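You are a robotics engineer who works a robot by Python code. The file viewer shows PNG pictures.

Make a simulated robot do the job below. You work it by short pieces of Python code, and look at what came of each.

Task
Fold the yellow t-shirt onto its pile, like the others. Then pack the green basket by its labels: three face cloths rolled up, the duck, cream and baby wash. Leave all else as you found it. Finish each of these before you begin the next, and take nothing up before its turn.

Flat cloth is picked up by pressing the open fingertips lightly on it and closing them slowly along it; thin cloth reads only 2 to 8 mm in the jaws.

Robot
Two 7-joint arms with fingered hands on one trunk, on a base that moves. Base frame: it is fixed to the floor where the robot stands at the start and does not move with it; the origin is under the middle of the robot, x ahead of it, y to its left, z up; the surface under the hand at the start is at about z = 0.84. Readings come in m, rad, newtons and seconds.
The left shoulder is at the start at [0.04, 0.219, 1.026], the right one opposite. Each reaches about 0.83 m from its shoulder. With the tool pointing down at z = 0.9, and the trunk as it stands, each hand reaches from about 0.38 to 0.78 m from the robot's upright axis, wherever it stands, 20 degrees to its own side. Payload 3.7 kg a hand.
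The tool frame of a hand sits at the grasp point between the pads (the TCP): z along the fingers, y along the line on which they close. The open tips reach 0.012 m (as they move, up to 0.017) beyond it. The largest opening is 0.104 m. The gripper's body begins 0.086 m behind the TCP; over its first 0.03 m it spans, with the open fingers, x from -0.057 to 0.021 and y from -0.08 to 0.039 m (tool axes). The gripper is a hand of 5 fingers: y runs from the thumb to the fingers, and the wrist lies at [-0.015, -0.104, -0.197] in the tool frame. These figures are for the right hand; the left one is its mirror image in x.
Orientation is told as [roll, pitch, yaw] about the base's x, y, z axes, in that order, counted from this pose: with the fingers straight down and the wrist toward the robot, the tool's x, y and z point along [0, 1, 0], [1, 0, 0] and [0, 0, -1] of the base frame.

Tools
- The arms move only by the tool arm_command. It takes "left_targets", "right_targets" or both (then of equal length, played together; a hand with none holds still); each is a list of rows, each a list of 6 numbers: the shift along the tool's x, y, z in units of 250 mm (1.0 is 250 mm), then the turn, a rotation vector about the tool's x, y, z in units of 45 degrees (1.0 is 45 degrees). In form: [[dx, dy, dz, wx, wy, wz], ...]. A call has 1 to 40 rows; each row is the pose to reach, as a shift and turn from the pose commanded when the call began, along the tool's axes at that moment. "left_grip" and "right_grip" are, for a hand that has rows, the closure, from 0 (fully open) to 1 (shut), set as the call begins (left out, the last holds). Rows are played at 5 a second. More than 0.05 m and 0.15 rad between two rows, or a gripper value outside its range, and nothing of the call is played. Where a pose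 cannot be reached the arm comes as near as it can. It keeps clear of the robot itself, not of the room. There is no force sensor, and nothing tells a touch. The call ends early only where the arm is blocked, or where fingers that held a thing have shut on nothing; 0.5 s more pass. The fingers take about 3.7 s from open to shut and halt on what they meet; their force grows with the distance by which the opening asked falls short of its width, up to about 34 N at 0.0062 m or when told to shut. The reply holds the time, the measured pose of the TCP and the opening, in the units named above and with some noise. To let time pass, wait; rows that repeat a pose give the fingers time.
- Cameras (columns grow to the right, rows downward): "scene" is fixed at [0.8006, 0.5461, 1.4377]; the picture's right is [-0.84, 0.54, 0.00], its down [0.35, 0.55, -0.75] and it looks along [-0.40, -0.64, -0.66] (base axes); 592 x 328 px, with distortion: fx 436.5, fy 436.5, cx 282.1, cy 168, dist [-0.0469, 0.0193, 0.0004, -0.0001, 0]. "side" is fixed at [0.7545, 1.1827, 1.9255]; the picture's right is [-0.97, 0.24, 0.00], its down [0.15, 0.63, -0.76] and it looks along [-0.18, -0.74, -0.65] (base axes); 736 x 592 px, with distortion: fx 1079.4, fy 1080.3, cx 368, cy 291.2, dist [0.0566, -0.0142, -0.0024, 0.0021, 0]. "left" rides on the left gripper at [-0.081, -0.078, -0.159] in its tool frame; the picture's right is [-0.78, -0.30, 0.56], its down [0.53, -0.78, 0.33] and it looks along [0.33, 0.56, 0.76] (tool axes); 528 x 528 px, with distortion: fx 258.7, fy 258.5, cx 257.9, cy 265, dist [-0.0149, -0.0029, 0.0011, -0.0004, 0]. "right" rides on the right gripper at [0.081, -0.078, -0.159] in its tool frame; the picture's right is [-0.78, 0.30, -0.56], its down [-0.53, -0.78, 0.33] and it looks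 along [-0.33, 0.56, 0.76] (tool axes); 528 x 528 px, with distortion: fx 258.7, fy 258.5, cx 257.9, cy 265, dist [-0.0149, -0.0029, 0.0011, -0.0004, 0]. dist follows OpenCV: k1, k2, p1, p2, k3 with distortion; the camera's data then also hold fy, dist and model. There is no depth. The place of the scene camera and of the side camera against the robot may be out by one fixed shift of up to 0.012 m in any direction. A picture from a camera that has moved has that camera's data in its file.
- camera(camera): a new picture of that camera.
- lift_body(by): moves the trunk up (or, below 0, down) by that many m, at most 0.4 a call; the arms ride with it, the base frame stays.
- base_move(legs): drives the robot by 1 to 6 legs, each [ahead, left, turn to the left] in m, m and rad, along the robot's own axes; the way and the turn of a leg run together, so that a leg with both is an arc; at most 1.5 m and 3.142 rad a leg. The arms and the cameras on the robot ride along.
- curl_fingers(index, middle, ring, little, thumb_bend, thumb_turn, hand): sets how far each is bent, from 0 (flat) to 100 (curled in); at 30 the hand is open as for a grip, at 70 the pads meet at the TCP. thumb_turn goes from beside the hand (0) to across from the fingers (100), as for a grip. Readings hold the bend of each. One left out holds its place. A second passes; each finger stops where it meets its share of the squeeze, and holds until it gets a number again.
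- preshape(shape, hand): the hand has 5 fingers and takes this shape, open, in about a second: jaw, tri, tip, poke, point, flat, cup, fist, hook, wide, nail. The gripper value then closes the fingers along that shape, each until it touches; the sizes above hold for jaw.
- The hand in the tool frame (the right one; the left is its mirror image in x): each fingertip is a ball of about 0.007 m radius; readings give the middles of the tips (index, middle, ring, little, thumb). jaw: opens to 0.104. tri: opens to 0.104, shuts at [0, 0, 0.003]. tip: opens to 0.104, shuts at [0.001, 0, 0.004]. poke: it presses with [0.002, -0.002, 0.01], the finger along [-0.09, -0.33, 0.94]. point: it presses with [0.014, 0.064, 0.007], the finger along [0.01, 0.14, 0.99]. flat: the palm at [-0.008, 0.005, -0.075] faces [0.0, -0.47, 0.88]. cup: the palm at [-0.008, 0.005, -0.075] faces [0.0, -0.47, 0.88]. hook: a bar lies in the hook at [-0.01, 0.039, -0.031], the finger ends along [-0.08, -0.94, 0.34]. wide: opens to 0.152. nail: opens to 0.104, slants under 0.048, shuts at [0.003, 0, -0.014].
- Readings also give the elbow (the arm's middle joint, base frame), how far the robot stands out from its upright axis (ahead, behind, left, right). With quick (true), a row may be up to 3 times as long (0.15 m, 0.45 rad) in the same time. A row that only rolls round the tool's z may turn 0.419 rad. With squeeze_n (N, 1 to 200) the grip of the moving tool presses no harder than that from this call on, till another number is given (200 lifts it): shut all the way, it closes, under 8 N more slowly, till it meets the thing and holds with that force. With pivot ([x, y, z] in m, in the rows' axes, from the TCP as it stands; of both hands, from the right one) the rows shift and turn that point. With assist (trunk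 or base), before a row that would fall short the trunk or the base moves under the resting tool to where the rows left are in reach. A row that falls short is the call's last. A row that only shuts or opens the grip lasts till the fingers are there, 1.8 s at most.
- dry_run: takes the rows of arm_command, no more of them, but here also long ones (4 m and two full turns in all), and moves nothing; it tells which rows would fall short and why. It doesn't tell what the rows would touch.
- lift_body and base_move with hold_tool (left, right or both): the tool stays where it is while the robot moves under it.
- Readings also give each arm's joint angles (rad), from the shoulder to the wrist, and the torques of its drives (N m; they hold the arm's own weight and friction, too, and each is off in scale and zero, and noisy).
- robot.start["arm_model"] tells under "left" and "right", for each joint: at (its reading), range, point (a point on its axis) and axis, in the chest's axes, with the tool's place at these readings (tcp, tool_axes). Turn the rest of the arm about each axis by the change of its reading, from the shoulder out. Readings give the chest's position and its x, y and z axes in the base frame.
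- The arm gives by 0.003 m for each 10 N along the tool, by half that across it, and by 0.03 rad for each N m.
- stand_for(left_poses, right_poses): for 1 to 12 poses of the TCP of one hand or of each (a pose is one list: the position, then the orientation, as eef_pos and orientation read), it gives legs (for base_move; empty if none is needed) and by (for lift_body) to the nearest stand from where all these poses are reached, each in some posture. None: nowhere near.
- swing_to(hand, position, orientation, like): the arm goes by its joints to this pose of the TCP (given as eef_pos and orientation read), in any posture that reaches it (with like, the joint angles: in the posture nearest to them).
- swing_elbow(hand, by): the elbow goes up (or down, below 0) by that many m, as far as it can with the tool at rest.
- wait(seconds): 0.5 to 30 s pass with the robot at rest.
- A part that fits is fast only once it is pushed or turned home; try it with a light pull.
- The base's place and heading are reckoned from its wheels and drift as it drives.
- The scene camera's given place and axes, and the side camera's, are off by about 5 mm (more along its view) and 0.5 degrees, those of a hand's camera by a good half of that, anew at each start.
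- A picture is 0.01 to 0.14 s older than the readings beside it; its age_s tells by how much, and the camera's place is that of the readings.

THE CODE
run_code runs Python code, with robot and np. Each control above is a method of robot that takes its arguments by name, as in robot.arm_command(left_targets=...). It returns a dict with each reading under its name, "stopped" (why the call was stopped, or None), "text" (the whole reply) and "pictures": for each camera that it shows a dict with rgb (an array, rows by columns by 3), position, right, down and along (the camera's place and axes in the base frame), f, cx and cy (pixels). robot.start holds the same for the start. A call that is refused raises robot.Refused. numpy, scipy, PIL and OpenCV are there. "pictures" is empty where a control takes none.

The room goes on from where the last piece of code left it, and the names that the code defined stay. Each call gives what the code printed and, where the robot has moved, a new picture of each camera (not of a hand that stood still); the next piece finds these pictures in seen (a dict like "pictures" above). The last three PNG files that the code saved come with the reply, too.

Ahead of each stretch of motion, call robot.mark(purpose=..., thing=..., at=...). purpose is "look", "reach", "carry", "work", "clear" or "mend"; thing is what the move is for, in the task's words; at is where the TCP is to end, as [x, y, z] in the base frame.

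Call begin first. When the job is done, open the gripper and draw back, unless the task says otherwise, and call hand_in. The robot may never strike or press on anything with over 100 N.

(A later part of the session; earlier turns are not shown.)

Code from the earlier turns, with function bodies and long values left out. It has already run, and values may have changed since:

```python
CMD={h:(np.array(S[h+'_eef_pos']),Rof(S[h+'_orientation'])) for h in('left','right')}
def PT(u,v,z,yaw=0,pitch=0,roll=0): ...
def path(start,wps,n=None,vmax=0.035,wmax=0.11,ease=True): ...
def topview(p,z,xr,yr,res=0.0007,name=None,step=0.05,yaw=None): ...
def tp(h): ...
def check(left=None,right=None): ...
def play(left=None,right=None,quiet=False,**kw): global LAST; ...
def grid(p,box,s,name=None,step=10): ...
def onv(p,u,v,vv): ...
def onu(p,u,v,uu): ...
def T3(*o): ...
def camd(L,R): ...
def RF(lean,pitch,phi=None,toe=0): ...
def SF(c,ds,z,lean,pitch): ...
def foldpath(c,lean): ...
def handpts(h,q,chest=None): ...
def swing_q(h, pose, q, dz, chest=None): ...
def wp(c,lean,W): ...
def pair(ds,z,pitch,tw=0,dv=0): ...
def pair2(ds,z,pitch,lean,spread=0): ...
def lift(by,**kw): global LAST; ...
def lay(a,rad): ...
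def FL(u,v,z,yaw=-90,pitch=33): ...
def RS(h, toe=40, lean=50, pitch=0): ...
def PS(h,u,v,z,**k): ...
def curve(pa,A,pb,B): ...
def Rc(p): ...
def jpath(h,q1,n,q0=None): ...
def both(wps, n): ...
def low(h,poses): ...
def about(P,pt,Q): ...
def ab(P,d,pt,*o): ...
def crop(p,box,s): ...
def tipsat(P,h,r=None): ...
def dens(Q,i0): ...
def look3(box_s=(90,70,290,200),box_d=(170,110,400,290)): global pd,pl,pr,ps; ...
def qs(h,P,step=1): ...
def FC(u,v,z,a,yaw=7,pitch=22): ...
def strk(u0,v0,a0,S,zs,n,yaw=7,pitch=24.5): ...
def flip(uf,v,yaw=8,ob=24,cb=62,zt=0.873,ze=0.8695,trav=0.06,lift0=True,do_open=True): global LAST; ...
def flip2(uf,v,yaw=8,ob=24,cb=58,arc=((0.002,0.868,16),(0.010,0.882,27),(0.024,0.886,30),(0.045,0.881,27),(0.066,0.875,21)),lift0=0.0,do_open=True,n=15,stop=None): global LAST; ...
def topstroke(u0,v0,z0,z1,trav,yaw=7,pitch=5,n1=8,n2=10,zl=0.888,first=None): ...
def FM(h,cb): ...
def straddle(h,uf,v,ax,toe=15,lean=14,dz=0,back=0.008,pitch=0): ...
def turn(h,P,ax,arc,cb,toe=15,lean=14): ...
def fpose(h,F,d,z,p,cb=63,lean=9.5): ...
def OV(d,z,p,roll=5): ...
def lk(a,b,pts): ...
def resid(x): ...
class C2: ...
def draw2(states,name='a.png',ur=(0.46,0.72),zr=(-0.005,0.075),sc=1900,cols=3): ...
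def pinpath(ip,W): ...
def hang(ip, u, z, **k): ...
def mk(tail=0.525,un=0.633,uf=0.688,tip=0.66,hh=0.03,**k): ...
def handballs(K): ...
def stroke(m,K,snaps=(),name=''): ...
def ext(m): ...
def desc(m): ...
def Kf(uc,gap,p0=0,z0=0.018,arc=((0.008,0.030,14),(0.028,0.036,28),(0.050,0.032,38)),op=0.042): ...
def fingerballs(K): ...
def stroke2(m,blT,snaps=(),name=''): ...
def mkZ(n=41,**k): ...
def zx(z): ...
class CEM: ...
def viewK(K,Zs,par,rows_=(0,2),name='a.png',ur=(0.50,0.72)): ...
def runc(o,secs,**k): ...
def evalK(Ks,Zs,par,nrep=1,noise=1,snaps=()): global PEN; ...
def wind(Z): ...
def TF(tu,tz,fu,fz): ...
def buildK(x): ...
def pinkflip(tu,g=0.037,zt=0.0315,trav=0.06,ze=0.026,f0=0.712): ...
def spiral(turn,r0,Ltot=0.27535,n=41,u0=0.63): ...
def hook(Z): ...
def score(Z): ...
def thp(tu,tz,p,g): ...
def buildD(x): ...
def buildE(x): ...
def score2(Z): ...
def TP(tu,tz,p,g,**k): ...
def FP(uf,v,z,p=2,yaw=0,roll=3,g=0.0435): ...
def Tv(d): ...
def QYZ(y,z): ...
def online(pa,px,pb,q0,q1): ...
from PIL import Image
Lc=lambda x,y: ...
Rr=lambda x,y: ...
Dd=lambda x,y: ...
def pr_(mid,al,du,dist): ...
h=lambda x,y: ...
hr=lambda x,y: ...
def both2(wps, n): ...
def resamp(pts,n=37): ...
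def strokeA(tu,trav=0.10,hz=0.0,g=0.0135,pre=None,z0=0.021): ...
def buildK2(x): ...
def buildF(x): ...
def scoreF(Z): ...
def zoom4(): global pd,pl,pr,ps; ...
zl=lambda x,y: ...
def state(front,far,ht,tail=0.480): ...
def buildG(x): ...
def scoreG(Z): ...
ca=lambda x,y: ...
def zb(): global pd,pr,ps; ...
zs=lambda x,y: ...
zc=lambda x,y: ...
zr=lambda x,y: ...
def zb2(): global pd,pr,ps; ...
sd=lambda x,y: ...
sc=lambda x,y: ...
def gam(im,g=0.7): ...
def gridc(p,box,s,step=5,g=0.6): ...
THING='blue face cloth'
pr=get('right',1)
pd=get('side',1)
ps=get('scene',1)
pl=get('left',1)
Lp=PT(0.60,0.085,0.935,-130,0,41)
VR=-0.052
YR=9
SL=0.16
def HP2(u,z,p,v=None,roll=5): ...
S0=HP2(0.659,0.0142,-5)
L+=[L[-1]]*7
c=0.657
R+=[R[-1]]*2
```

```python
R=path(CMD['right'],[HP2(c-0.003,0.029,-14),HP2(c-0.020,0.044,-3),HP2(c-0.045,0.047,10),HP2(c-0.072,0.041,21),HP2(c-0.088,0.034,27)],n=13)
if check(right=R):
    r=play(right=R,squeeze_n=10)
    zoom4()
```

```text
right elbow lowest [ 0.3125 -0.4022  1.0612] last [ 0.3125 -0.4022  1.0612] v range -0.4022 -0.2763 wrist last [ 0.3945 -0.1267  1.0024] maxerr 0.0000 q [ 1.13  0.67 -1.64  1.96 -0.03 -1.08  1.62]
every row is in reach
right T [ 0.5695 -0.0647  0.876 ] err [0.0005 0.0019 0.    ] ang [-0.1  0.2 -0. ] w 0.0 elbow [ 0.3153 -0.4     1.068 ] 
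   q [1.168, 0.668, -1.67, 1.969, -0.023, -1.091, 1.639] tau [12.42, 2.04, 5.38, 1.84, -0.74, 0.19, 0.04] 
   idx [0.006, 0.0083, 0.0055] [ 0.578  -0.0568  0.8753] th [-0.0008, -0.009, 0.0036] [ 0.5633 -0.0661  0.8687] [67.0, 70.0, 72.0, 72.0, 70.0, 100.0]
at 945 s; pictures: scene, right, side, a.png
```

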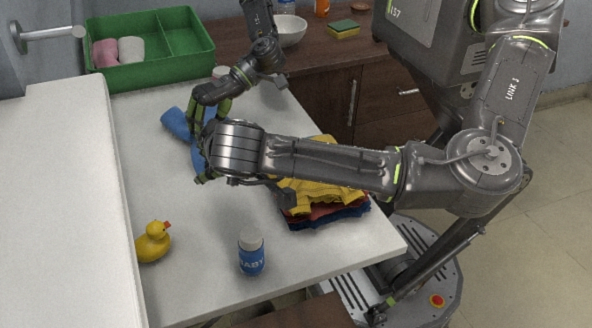

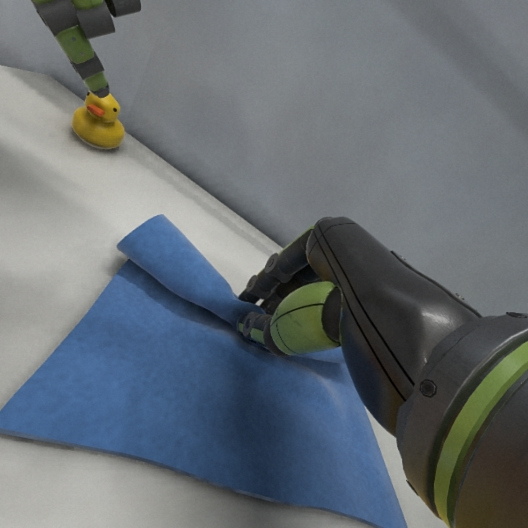

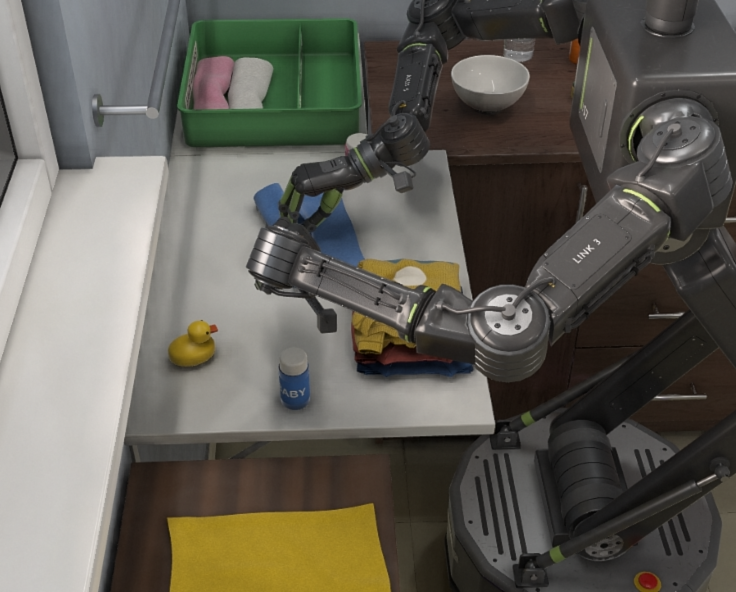

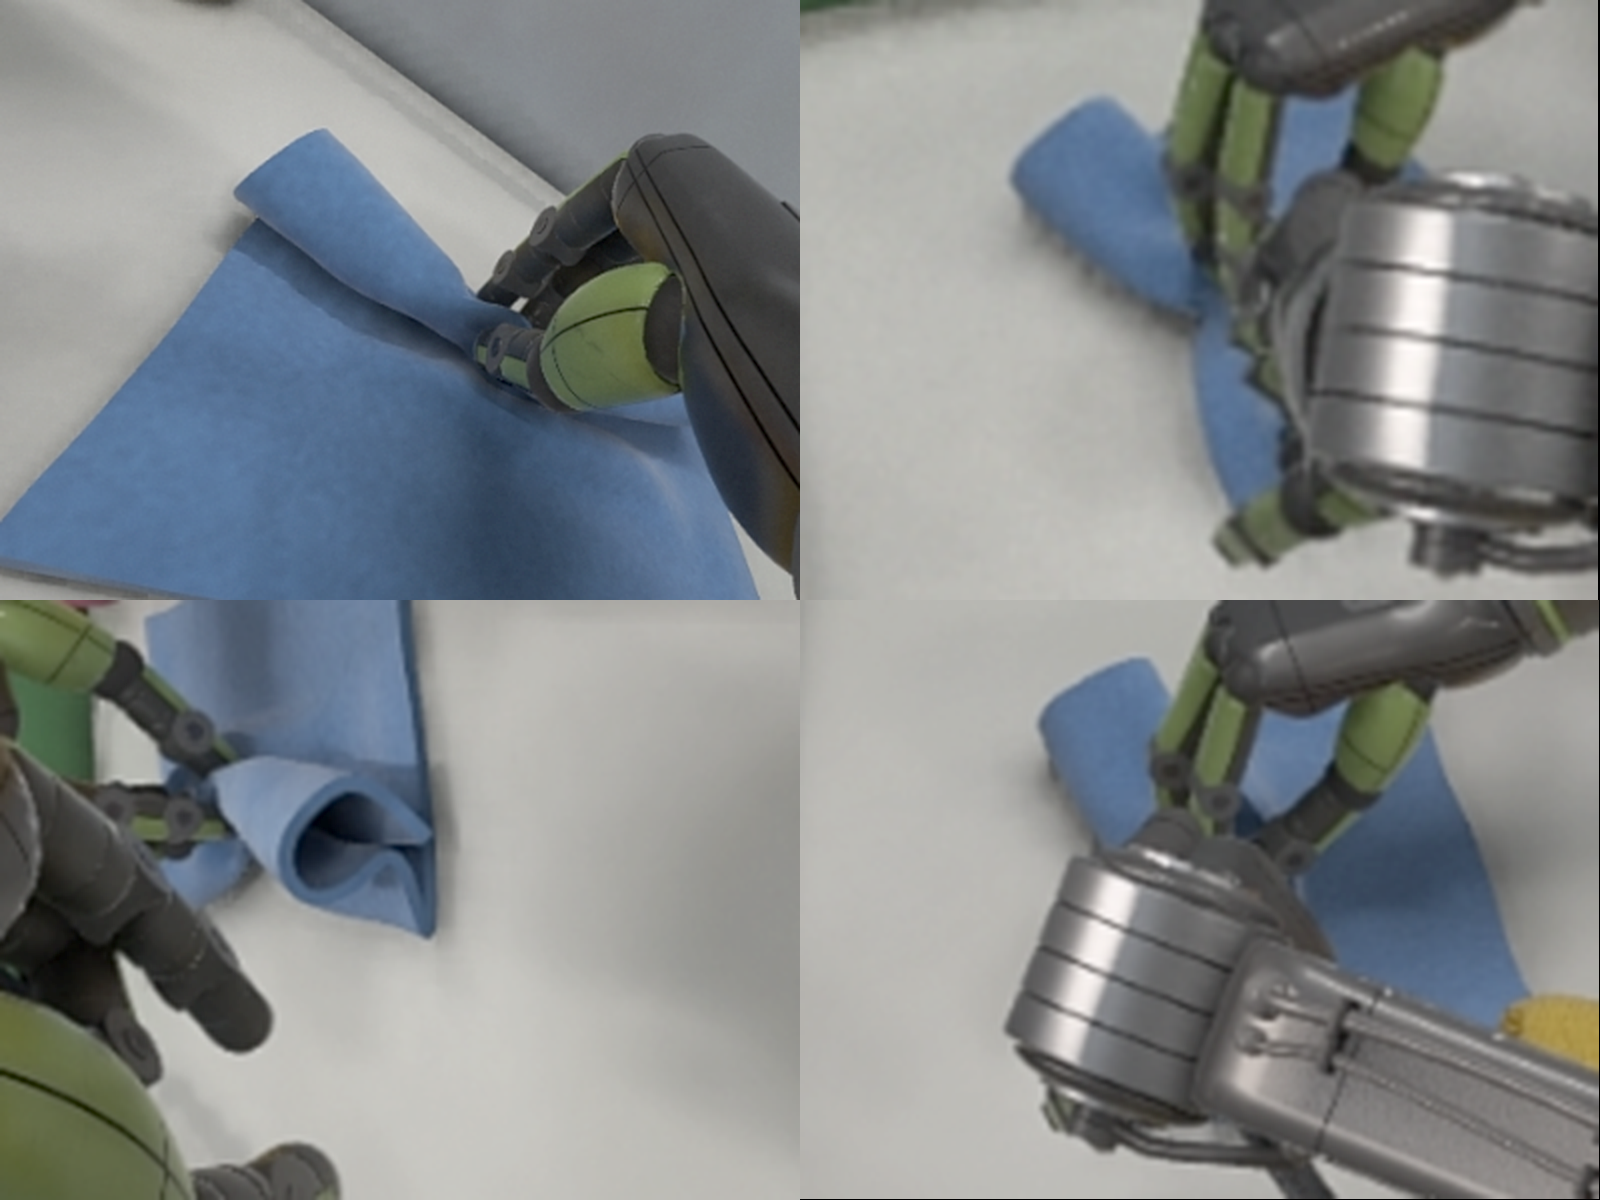

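```python
W=Image.new('RGB',(1600,1300))
W.paste(gridc(pl,(235,215,325,290),9,step=10),(0,0)); W.paste(gridc(ps,(150,95,210,155),11,step=10),(830,0))
W.paste(gridc(pd,(240,170,310,240),9,step=10),(830,665)); W.paste(gridc(pr,(90,195,390,420),2.7,step=20),(0,685))
W.save('a.png')
a=topview(pr,0.845,(0.44,0.70),(-0.28,0.10),res=0.0005); b=topview(pd,0.845,(0.44,0.70),(-0.28,0.10),res=0.0005)
W=Image.new('RGB',(a.width*2,a.height)); W.paste(a,(0,0)); W.paste(b,(a.width,0)); gam(W).save('t.png')
lc=lambda X,Y:(200+X/4,190+(Y-600)/4)
for n_,px in dict(fold=(432,935),neck=(395,855),back=(340,895),top=(290,860),front=(345,785),edge=(425,835)).items(): print(n_,onv(pl,*lc(*px),0.04))
print(T3((ps,161,118),(pd,254,197)),T3((ps,176,106.5),(pd,277,184)))
```

```text
fold [0.6    0.04   0.8474]
neck [0.5753 0.04   0.8601]
back [0.5851 0.04   0.8774]
top [0.574  0.04   0.8925]
front [0.5547 0.04   0.8759]
edge [0.5704 0.04   0.8504]
(array([ 0.6407, -0.1633,  0.8709]), [0.0003, 0.0003]) (array([ 0.6019, -0.1797,  0.8838]), [0.0005, 0.0005])
at 945 s; pictures: a.png, t.png
```

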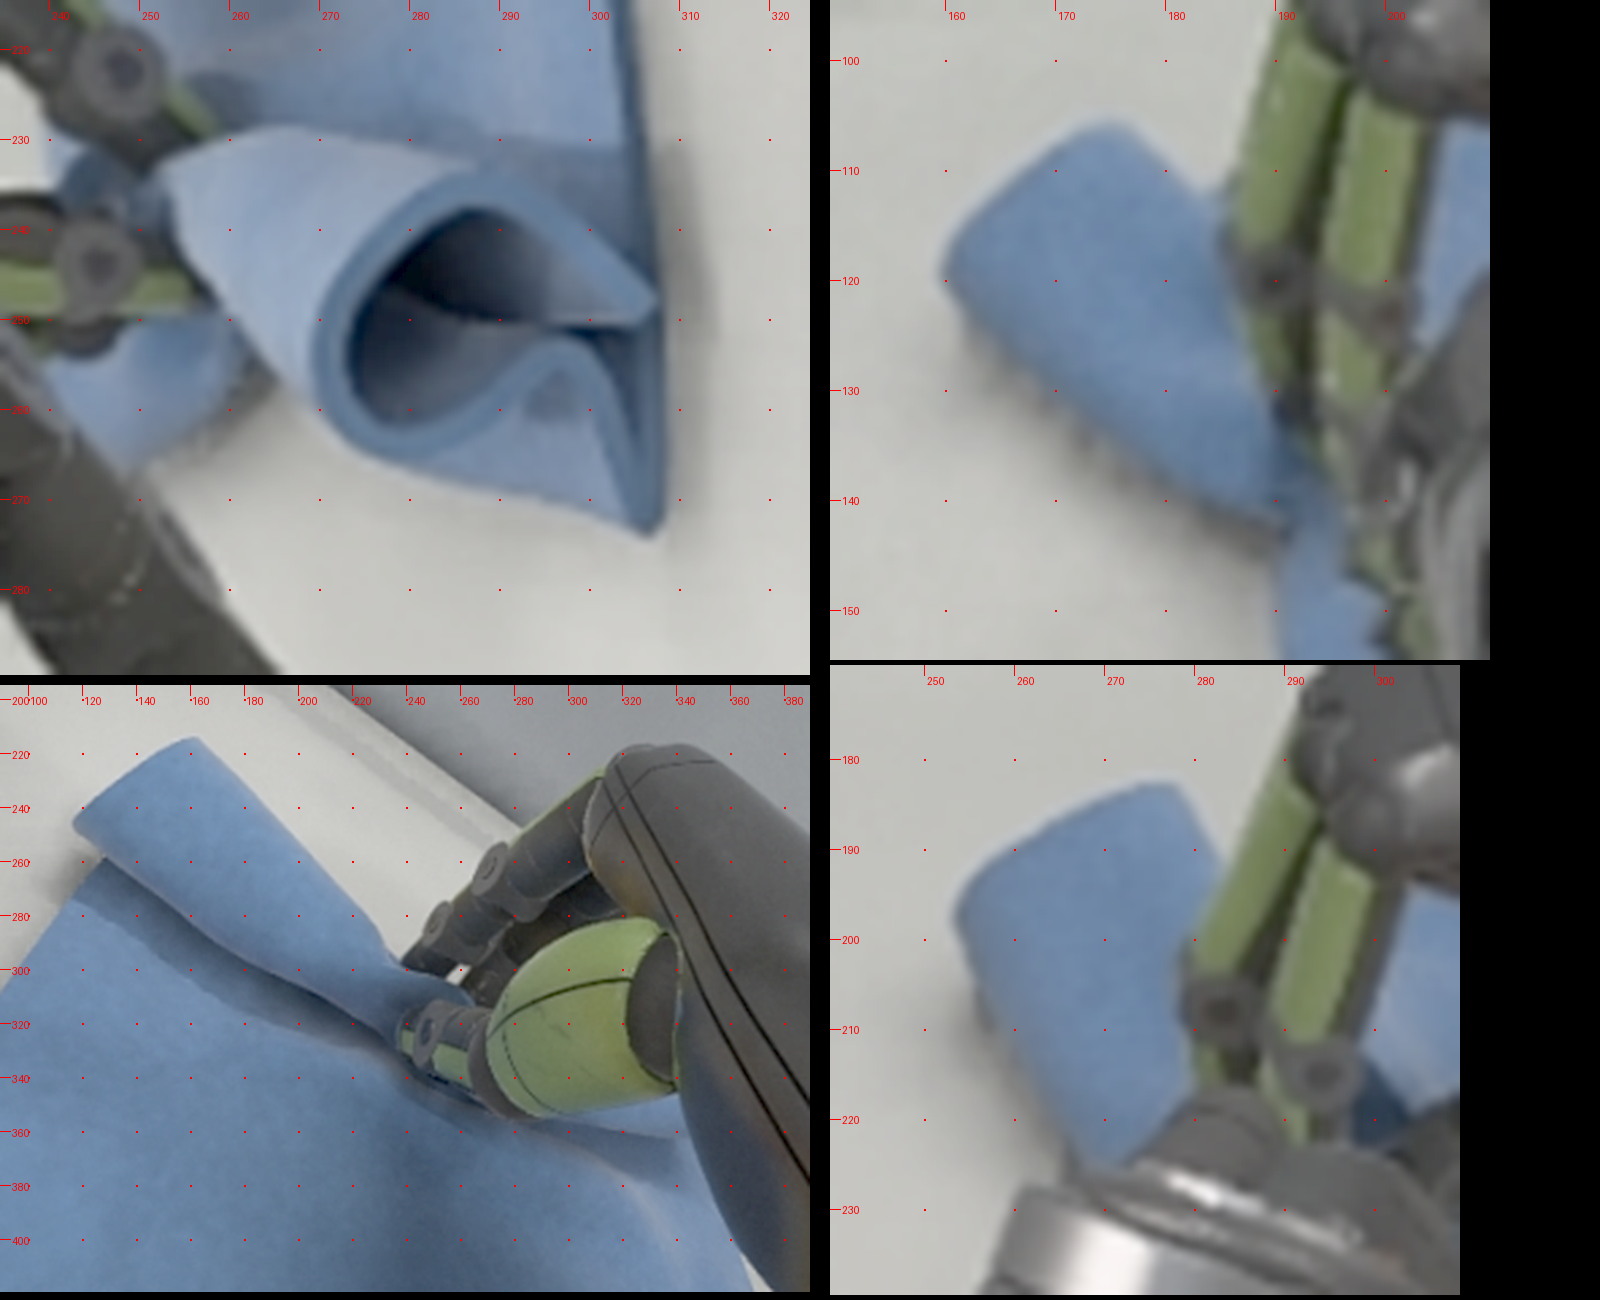

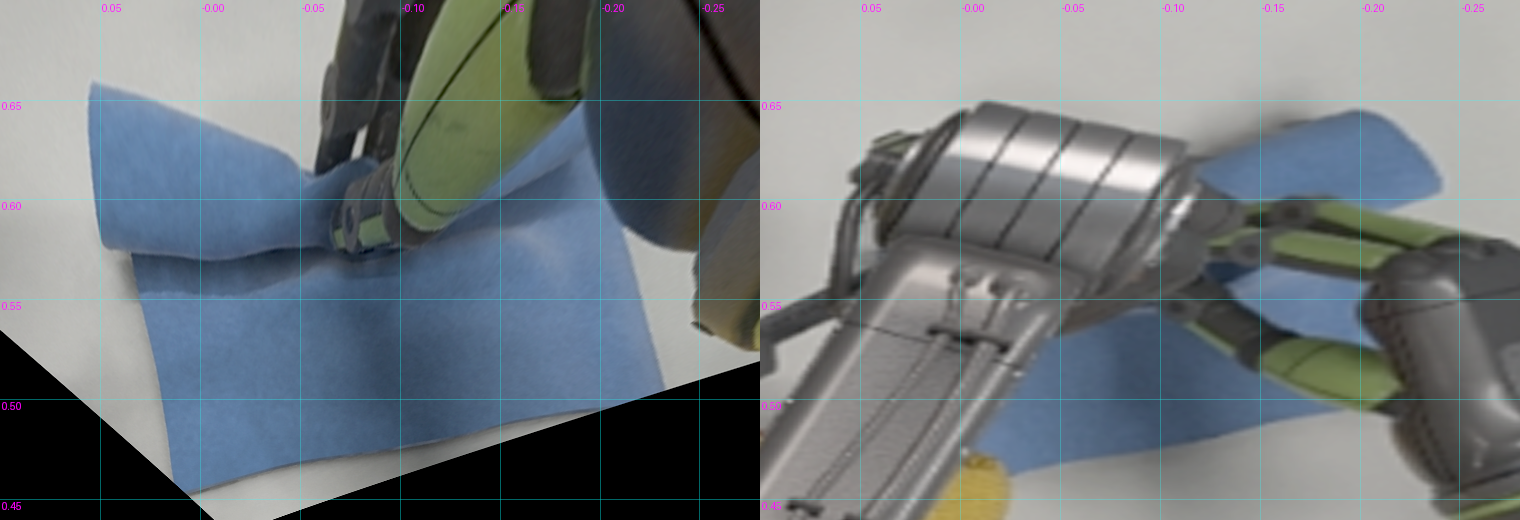

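```python
r=play(right=path(CMD['right'],[HP2(c-0.097,0.031,28)],n=3,ease=False),squeeze_n=10,quiet=True)
R=path(CMD['right'],[HP2(c-0.105,0.028,24),HP2(c-0.113,0.027,19)],n=6)
r=play(right=R,right_grip=0.70,squeeze_n=10)
print(tipsat(CMD['right'],'right'))
zoom4()
```

```text
right T [ 0.5449 -0.0691  0.8694] err [0.0009 0.0014 0.0004] ang [-0.2 -0.1 -0. ] w 0.0311 elbow [ 0.3145 -0.4053  1.0758] 
   q [1.196, 0.688, -1.662, 2.021, 0.164, -1.127, 1.566] tau [12.17, 1.0, 5.28, 1.52, -0.65, 0.09, -0.02] 
   idx [0.006, 0.0225, 0.0038] [ 0.566  -0.0594  0.8737] th [-0.0004, -0.0252, 0.0033] [ 0.5225 -0.0728  0.858 ] [58.0, 58.0, 58.0, 58.0, 59.0, 100.0]
[[ 0.5651 -0.0608  0.8732]
 [ 0.5694 -0.077   0.8726]
 [ 0.5708 -0.0944  0.8746]
 [ 0.5716 -0.1104  0.8848]
 [ 0.5216 -0.0742  0.8577]]
at 947 s; pictures: scene, right, side, a.png
```

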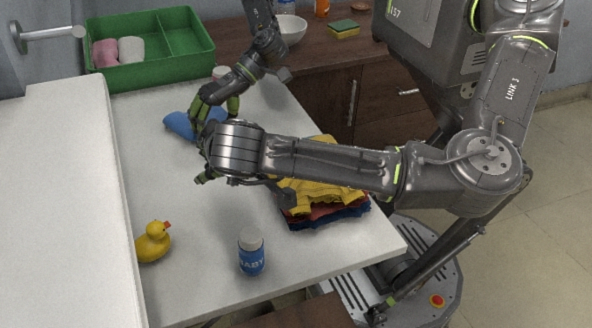

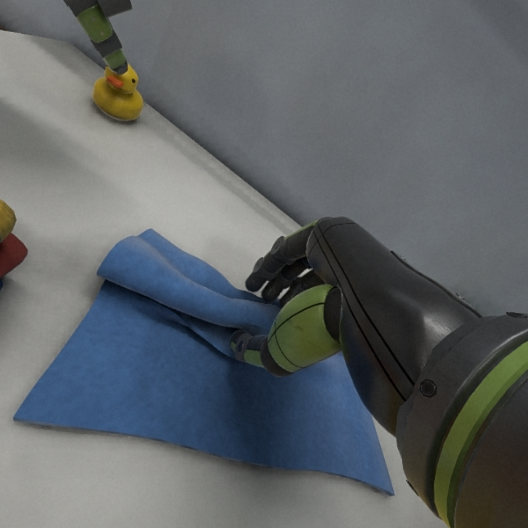

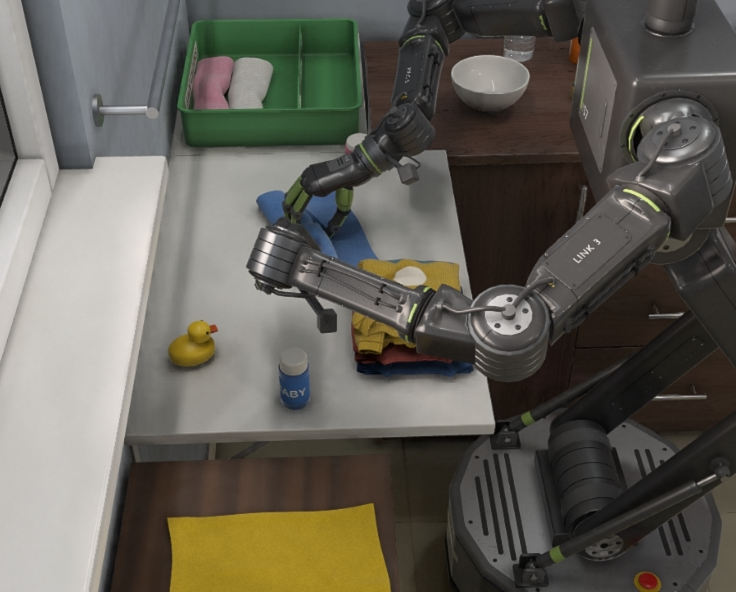

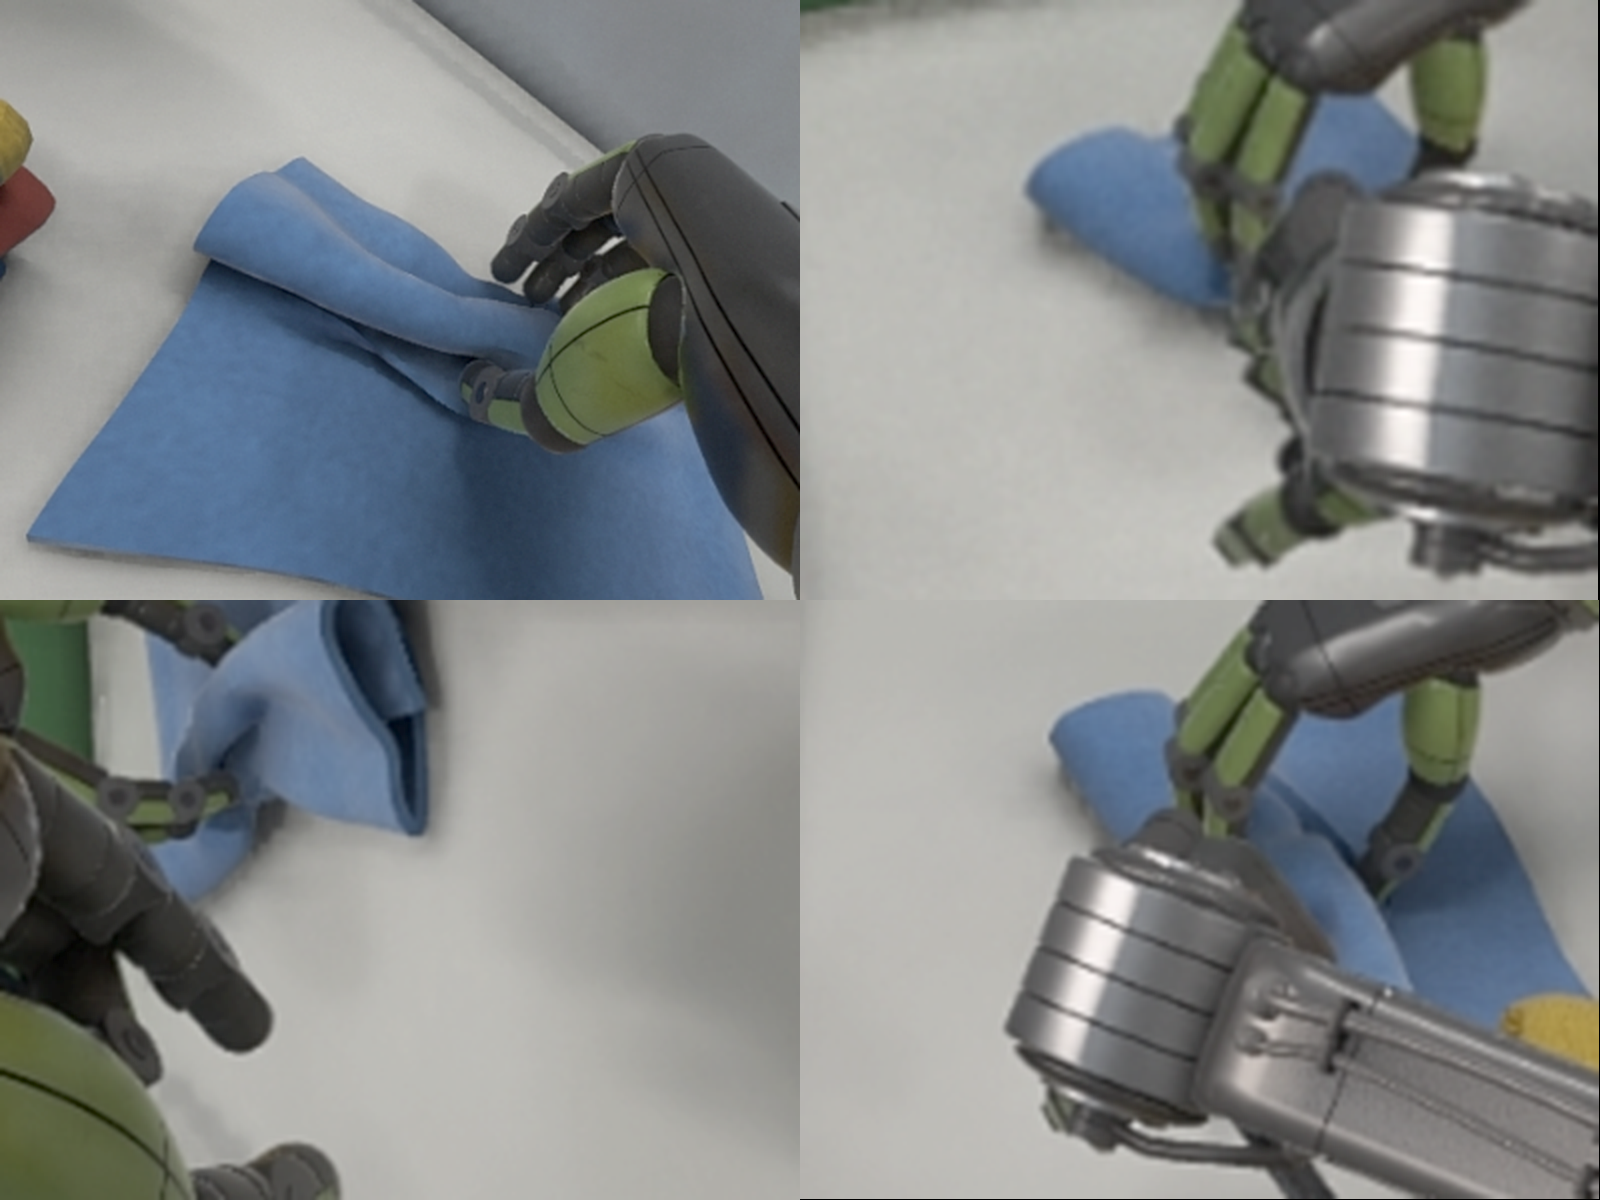

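```python
R=path(CMD['right'],[HP2(c-0.112,0.046,14),HP2(c-0.09,0.066,8),HP2(0.59,0.07,4)],n=9)
r=play(right=R,right_grip=0.66,squeeze_n=10)
zoom4()
a=topview(pr,0.855,(0.42,0.68),(-0.28,0.10),res=0.0005); b=topview(pd,0.855,(0.42,0.68),(-0.28,0.10),res=0.0005)
W=Image.new('RGB',(a.width*2,a.height)); W.paste(a,(0,0)); W.paste(b,(a.width,0)); gam(W).save('t.png')
```

```text
right T [ 0.5908 -0.0618  0.9125] err [0.0008 0.0014 0.0005] ang [-0.2 -0.1 -0.1] w 0.0344 elbow [ 0.3494 -0.3749  1.1301] 
   q [1.41, 0.578, -1.595, 1.756, 0.775, -1.094, 1.246] tau [13.79, 0.09, 6.03, 0.68, -0.72, 0.38, 0.09] 
   idx [0.0063, 0.0248, 0.004] [ 0.6144 -0.0514  0.9108] th [0.0002, -0.0254, 0.0032] [ 0.5659 -0.0652  0.9075] [56.0, 56.0, 57.0, 56.0, 58.0, 100.0]
at 949 s; pictures: scene, right, side, a.png, t.png
```

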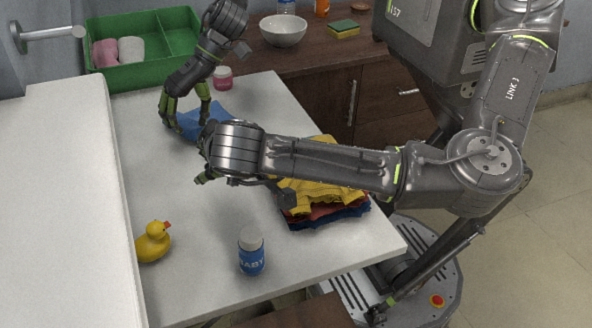

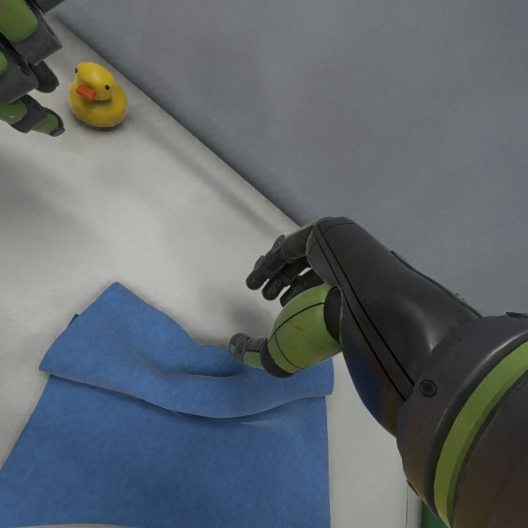

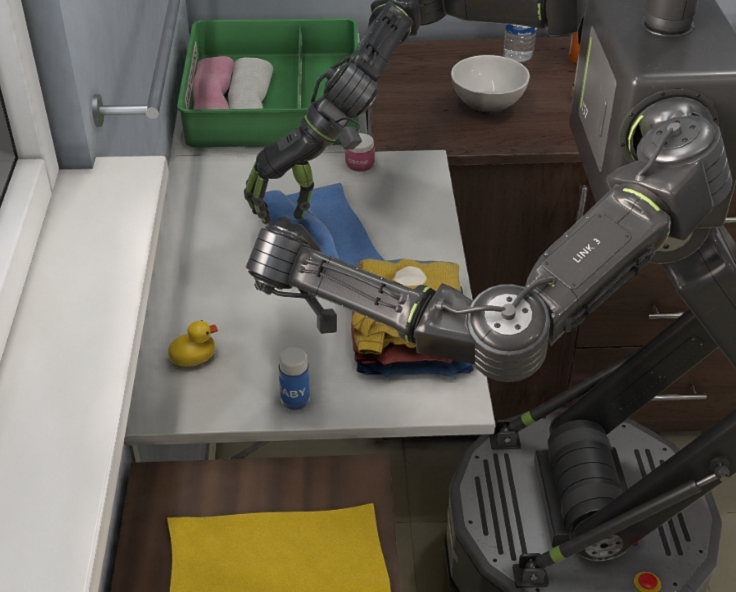

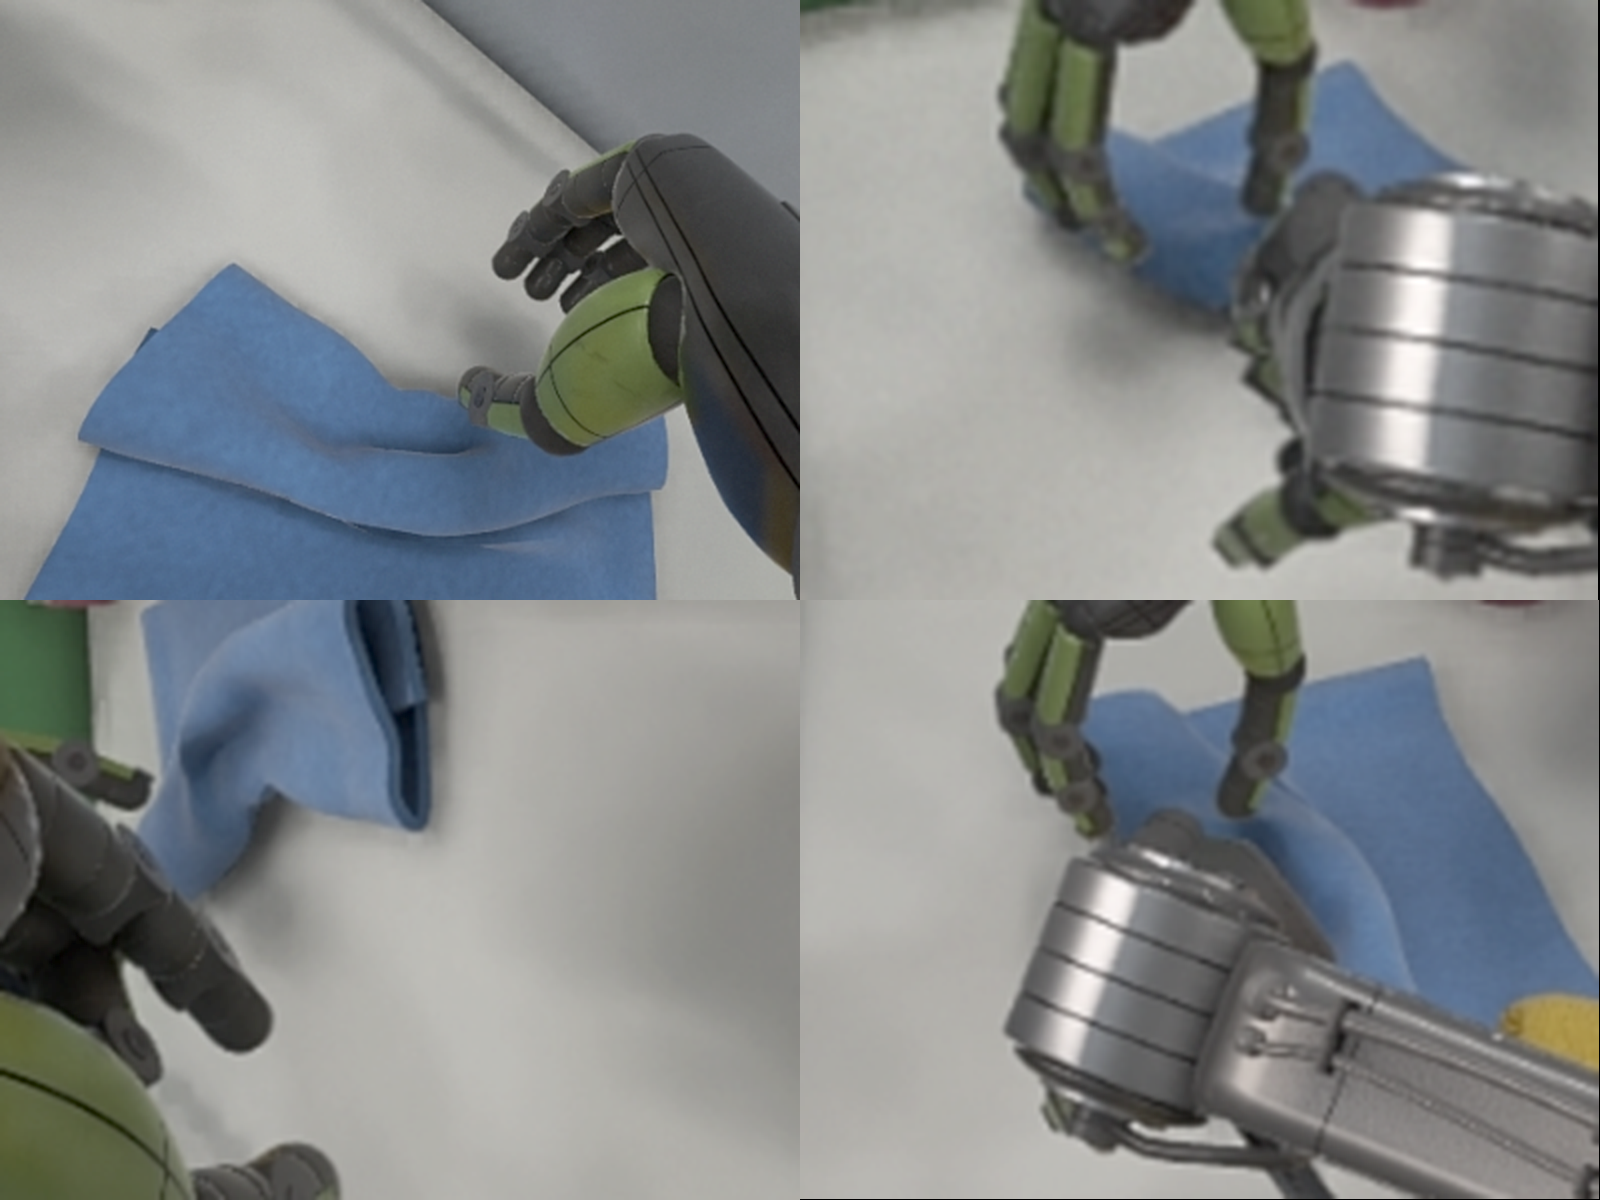

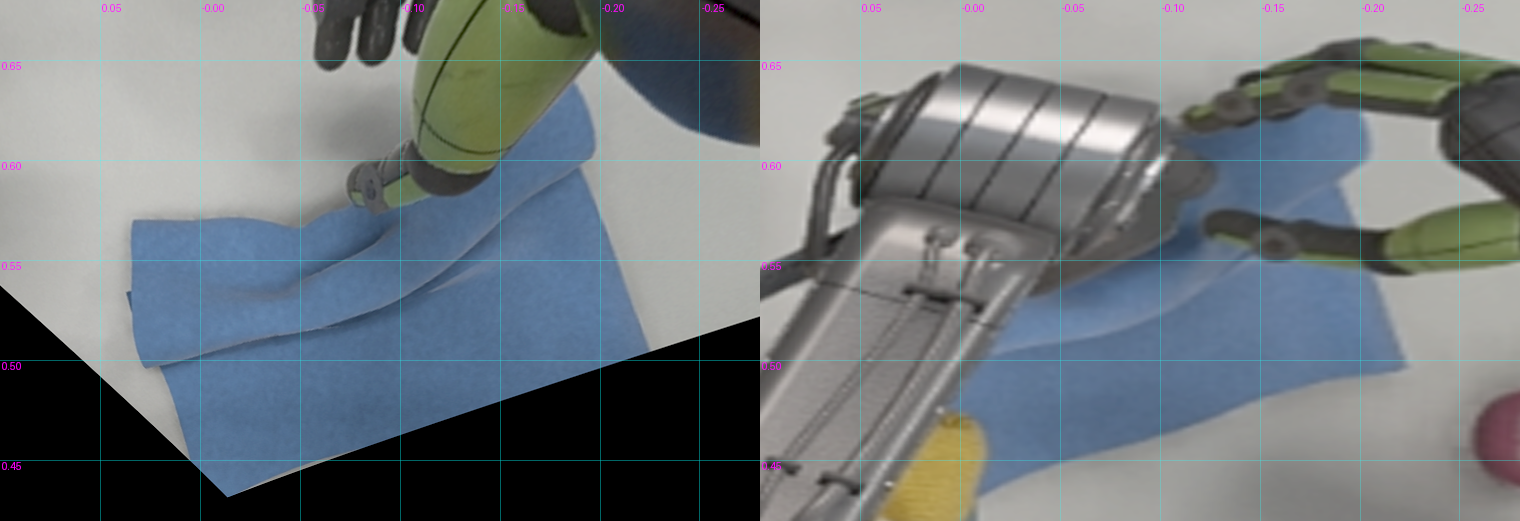

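```python
W=Image.new('RGB',(1600,1300))
W.paste(gridc(pl,(225,170,320,275),7,step=10),(0,0)); W.paste(gridc(ps,(150,95,225,155),11,step=10),(700,0))
W.paste(gridc(pd,(240,175,350,245),8,step=10),(700,680)); W.paste(gridc(pr,(180,320,360,450),3.8,step=20),(0,760))
W.save('a.png')
print('R front',online(pd,(278,190),pr,(331,395),(334,365)),online(pd,(268,189.5),pr,(331,395),(334,365)))
for n_,px in dict(fold=(306,247),top=(296,231),edge=(305,215),ridge=(287,200),front=(297,180)).items(): print(n_,onv(pl,*px,0.032))
print('waist',T3((pl,268,237),(pr,197,345)))
```

```text
R front [ 0.6013 -0.1843  0.8689] [ 0.6172 -0.1739  0.8776]
fold [0.57   0.032  0.8455]
top [0.5507 0.032  0.859 ]
edge [0.5331 0.032  0.8476]
ridge [0.5164 0.032  0.8706]
front [0.4952 0.032  0.8584]
waist (array([ 0.5649, -0.0496,  0.858 ]), [0.0006, 0.0006])
at 949 s; pictures: a.png
```

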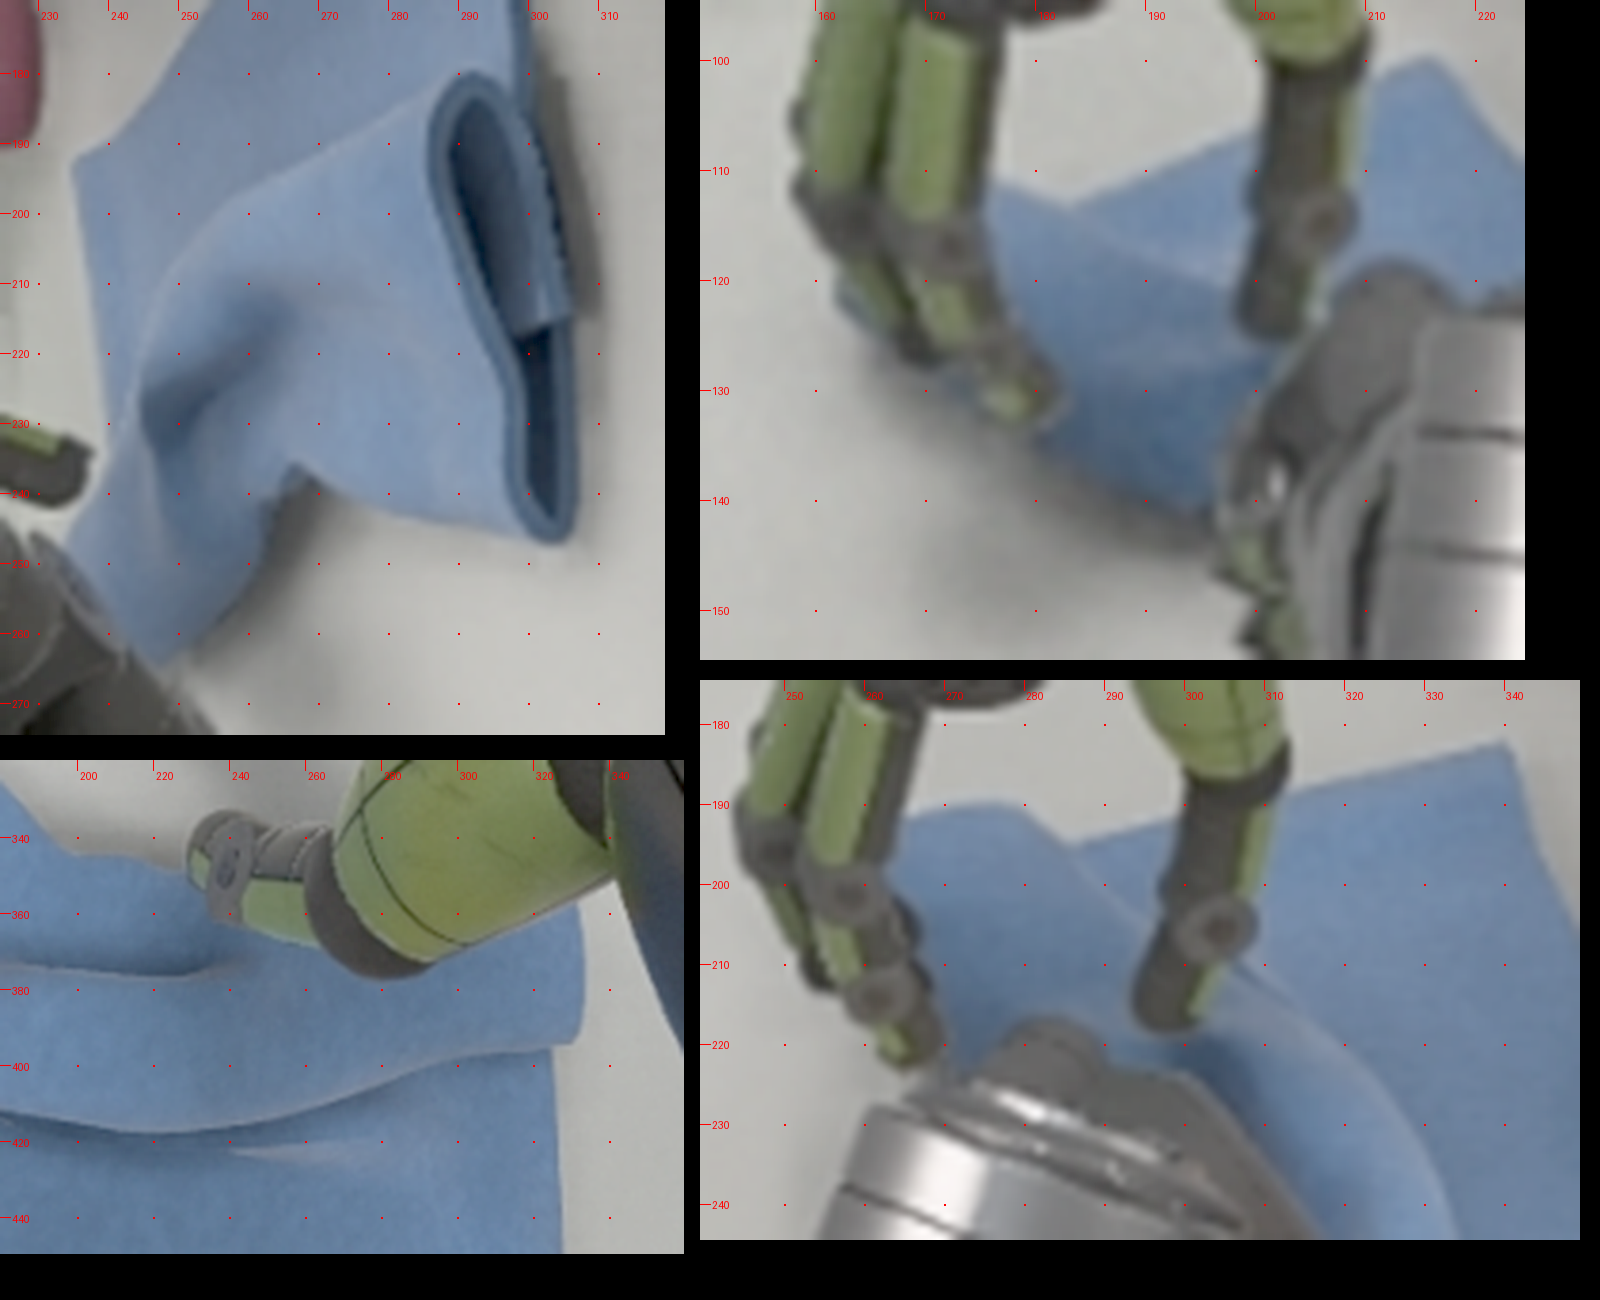

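```python
YR=18; SL=0.31; VR=-0.087+(0.66-0.566)*SL
S0=HP2(0.566,0.0175,-13)
robot.mark(purpose='work',thing=THING,at=list(map(float,HP2(0.478,0.035,26)[0])))
print(tipsat(S0,'right'))
R=path(CMD['right'],[HP2(0.574,0.05,-7),HP2(0.569,0.032,-13),S0],n=9)
if check(right=R):
    r=play(right=R,right_grip=0.67,squeeze_n=10)
    print(tipsat(CMD['right'],'right'))
    zoom4()
```

```text
[[ 0.5862 -0.0735  0.8506]
 [ 0.5914 -0.0902  0.849 ]
 [ 0.5971 -0.1062  0.8516]
 [ 0.6071 -0.1199  0.8611]
 [ 0.5416 -0.0944  0.8621]]
right elbow lowest [ 0.3531 -0.3708  1.1237] last [ 0.3531 -0.3708  1.1237] v range -0.385 -0.3704 wrist last [ 0.5208 -0.1354  1.0732] maxerr 0.0000 q [ 1.4   0.56 -1.64  1.56  1.17 -1.05  0.83]
every row is in reach
right T [ 0.5681 -0.0852  0.863 ] err [0.0021 0.0018 0.0035] ang [-0.3 -0.6  0.1] w 0.0337 elbow [ 0.3514 -0.3705  1.1259] 
   q [1.398, 0.559, -1.634, 1.564, 1.162, -1.054, 0.833] tau [11.76, 0.29, 3.47, 0.23, 0.05, 0.14, 0.09] 
   idx [0.0064, 0.0234, 0.0043] [ 0.587  -0.072   0.8543] th [0.0002, -0.0254, 0.0032] [ 0.5437 -0.0927  0.8654] [57.0, 58.0, 57.0, 56.0, 58.0, 100.0]
[[ 0.5848 -0.0738  0.8506]
 [ 0.5895 -0.0908  0.8502]
 [ 0.5966 -0.1064  0.8512]
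 [ 0.6071 -0.1199  0.8611]
 [ 0.5416 -0.0944  0.8621]]
at 952 s; pictures: scene, right, side, a.png
```

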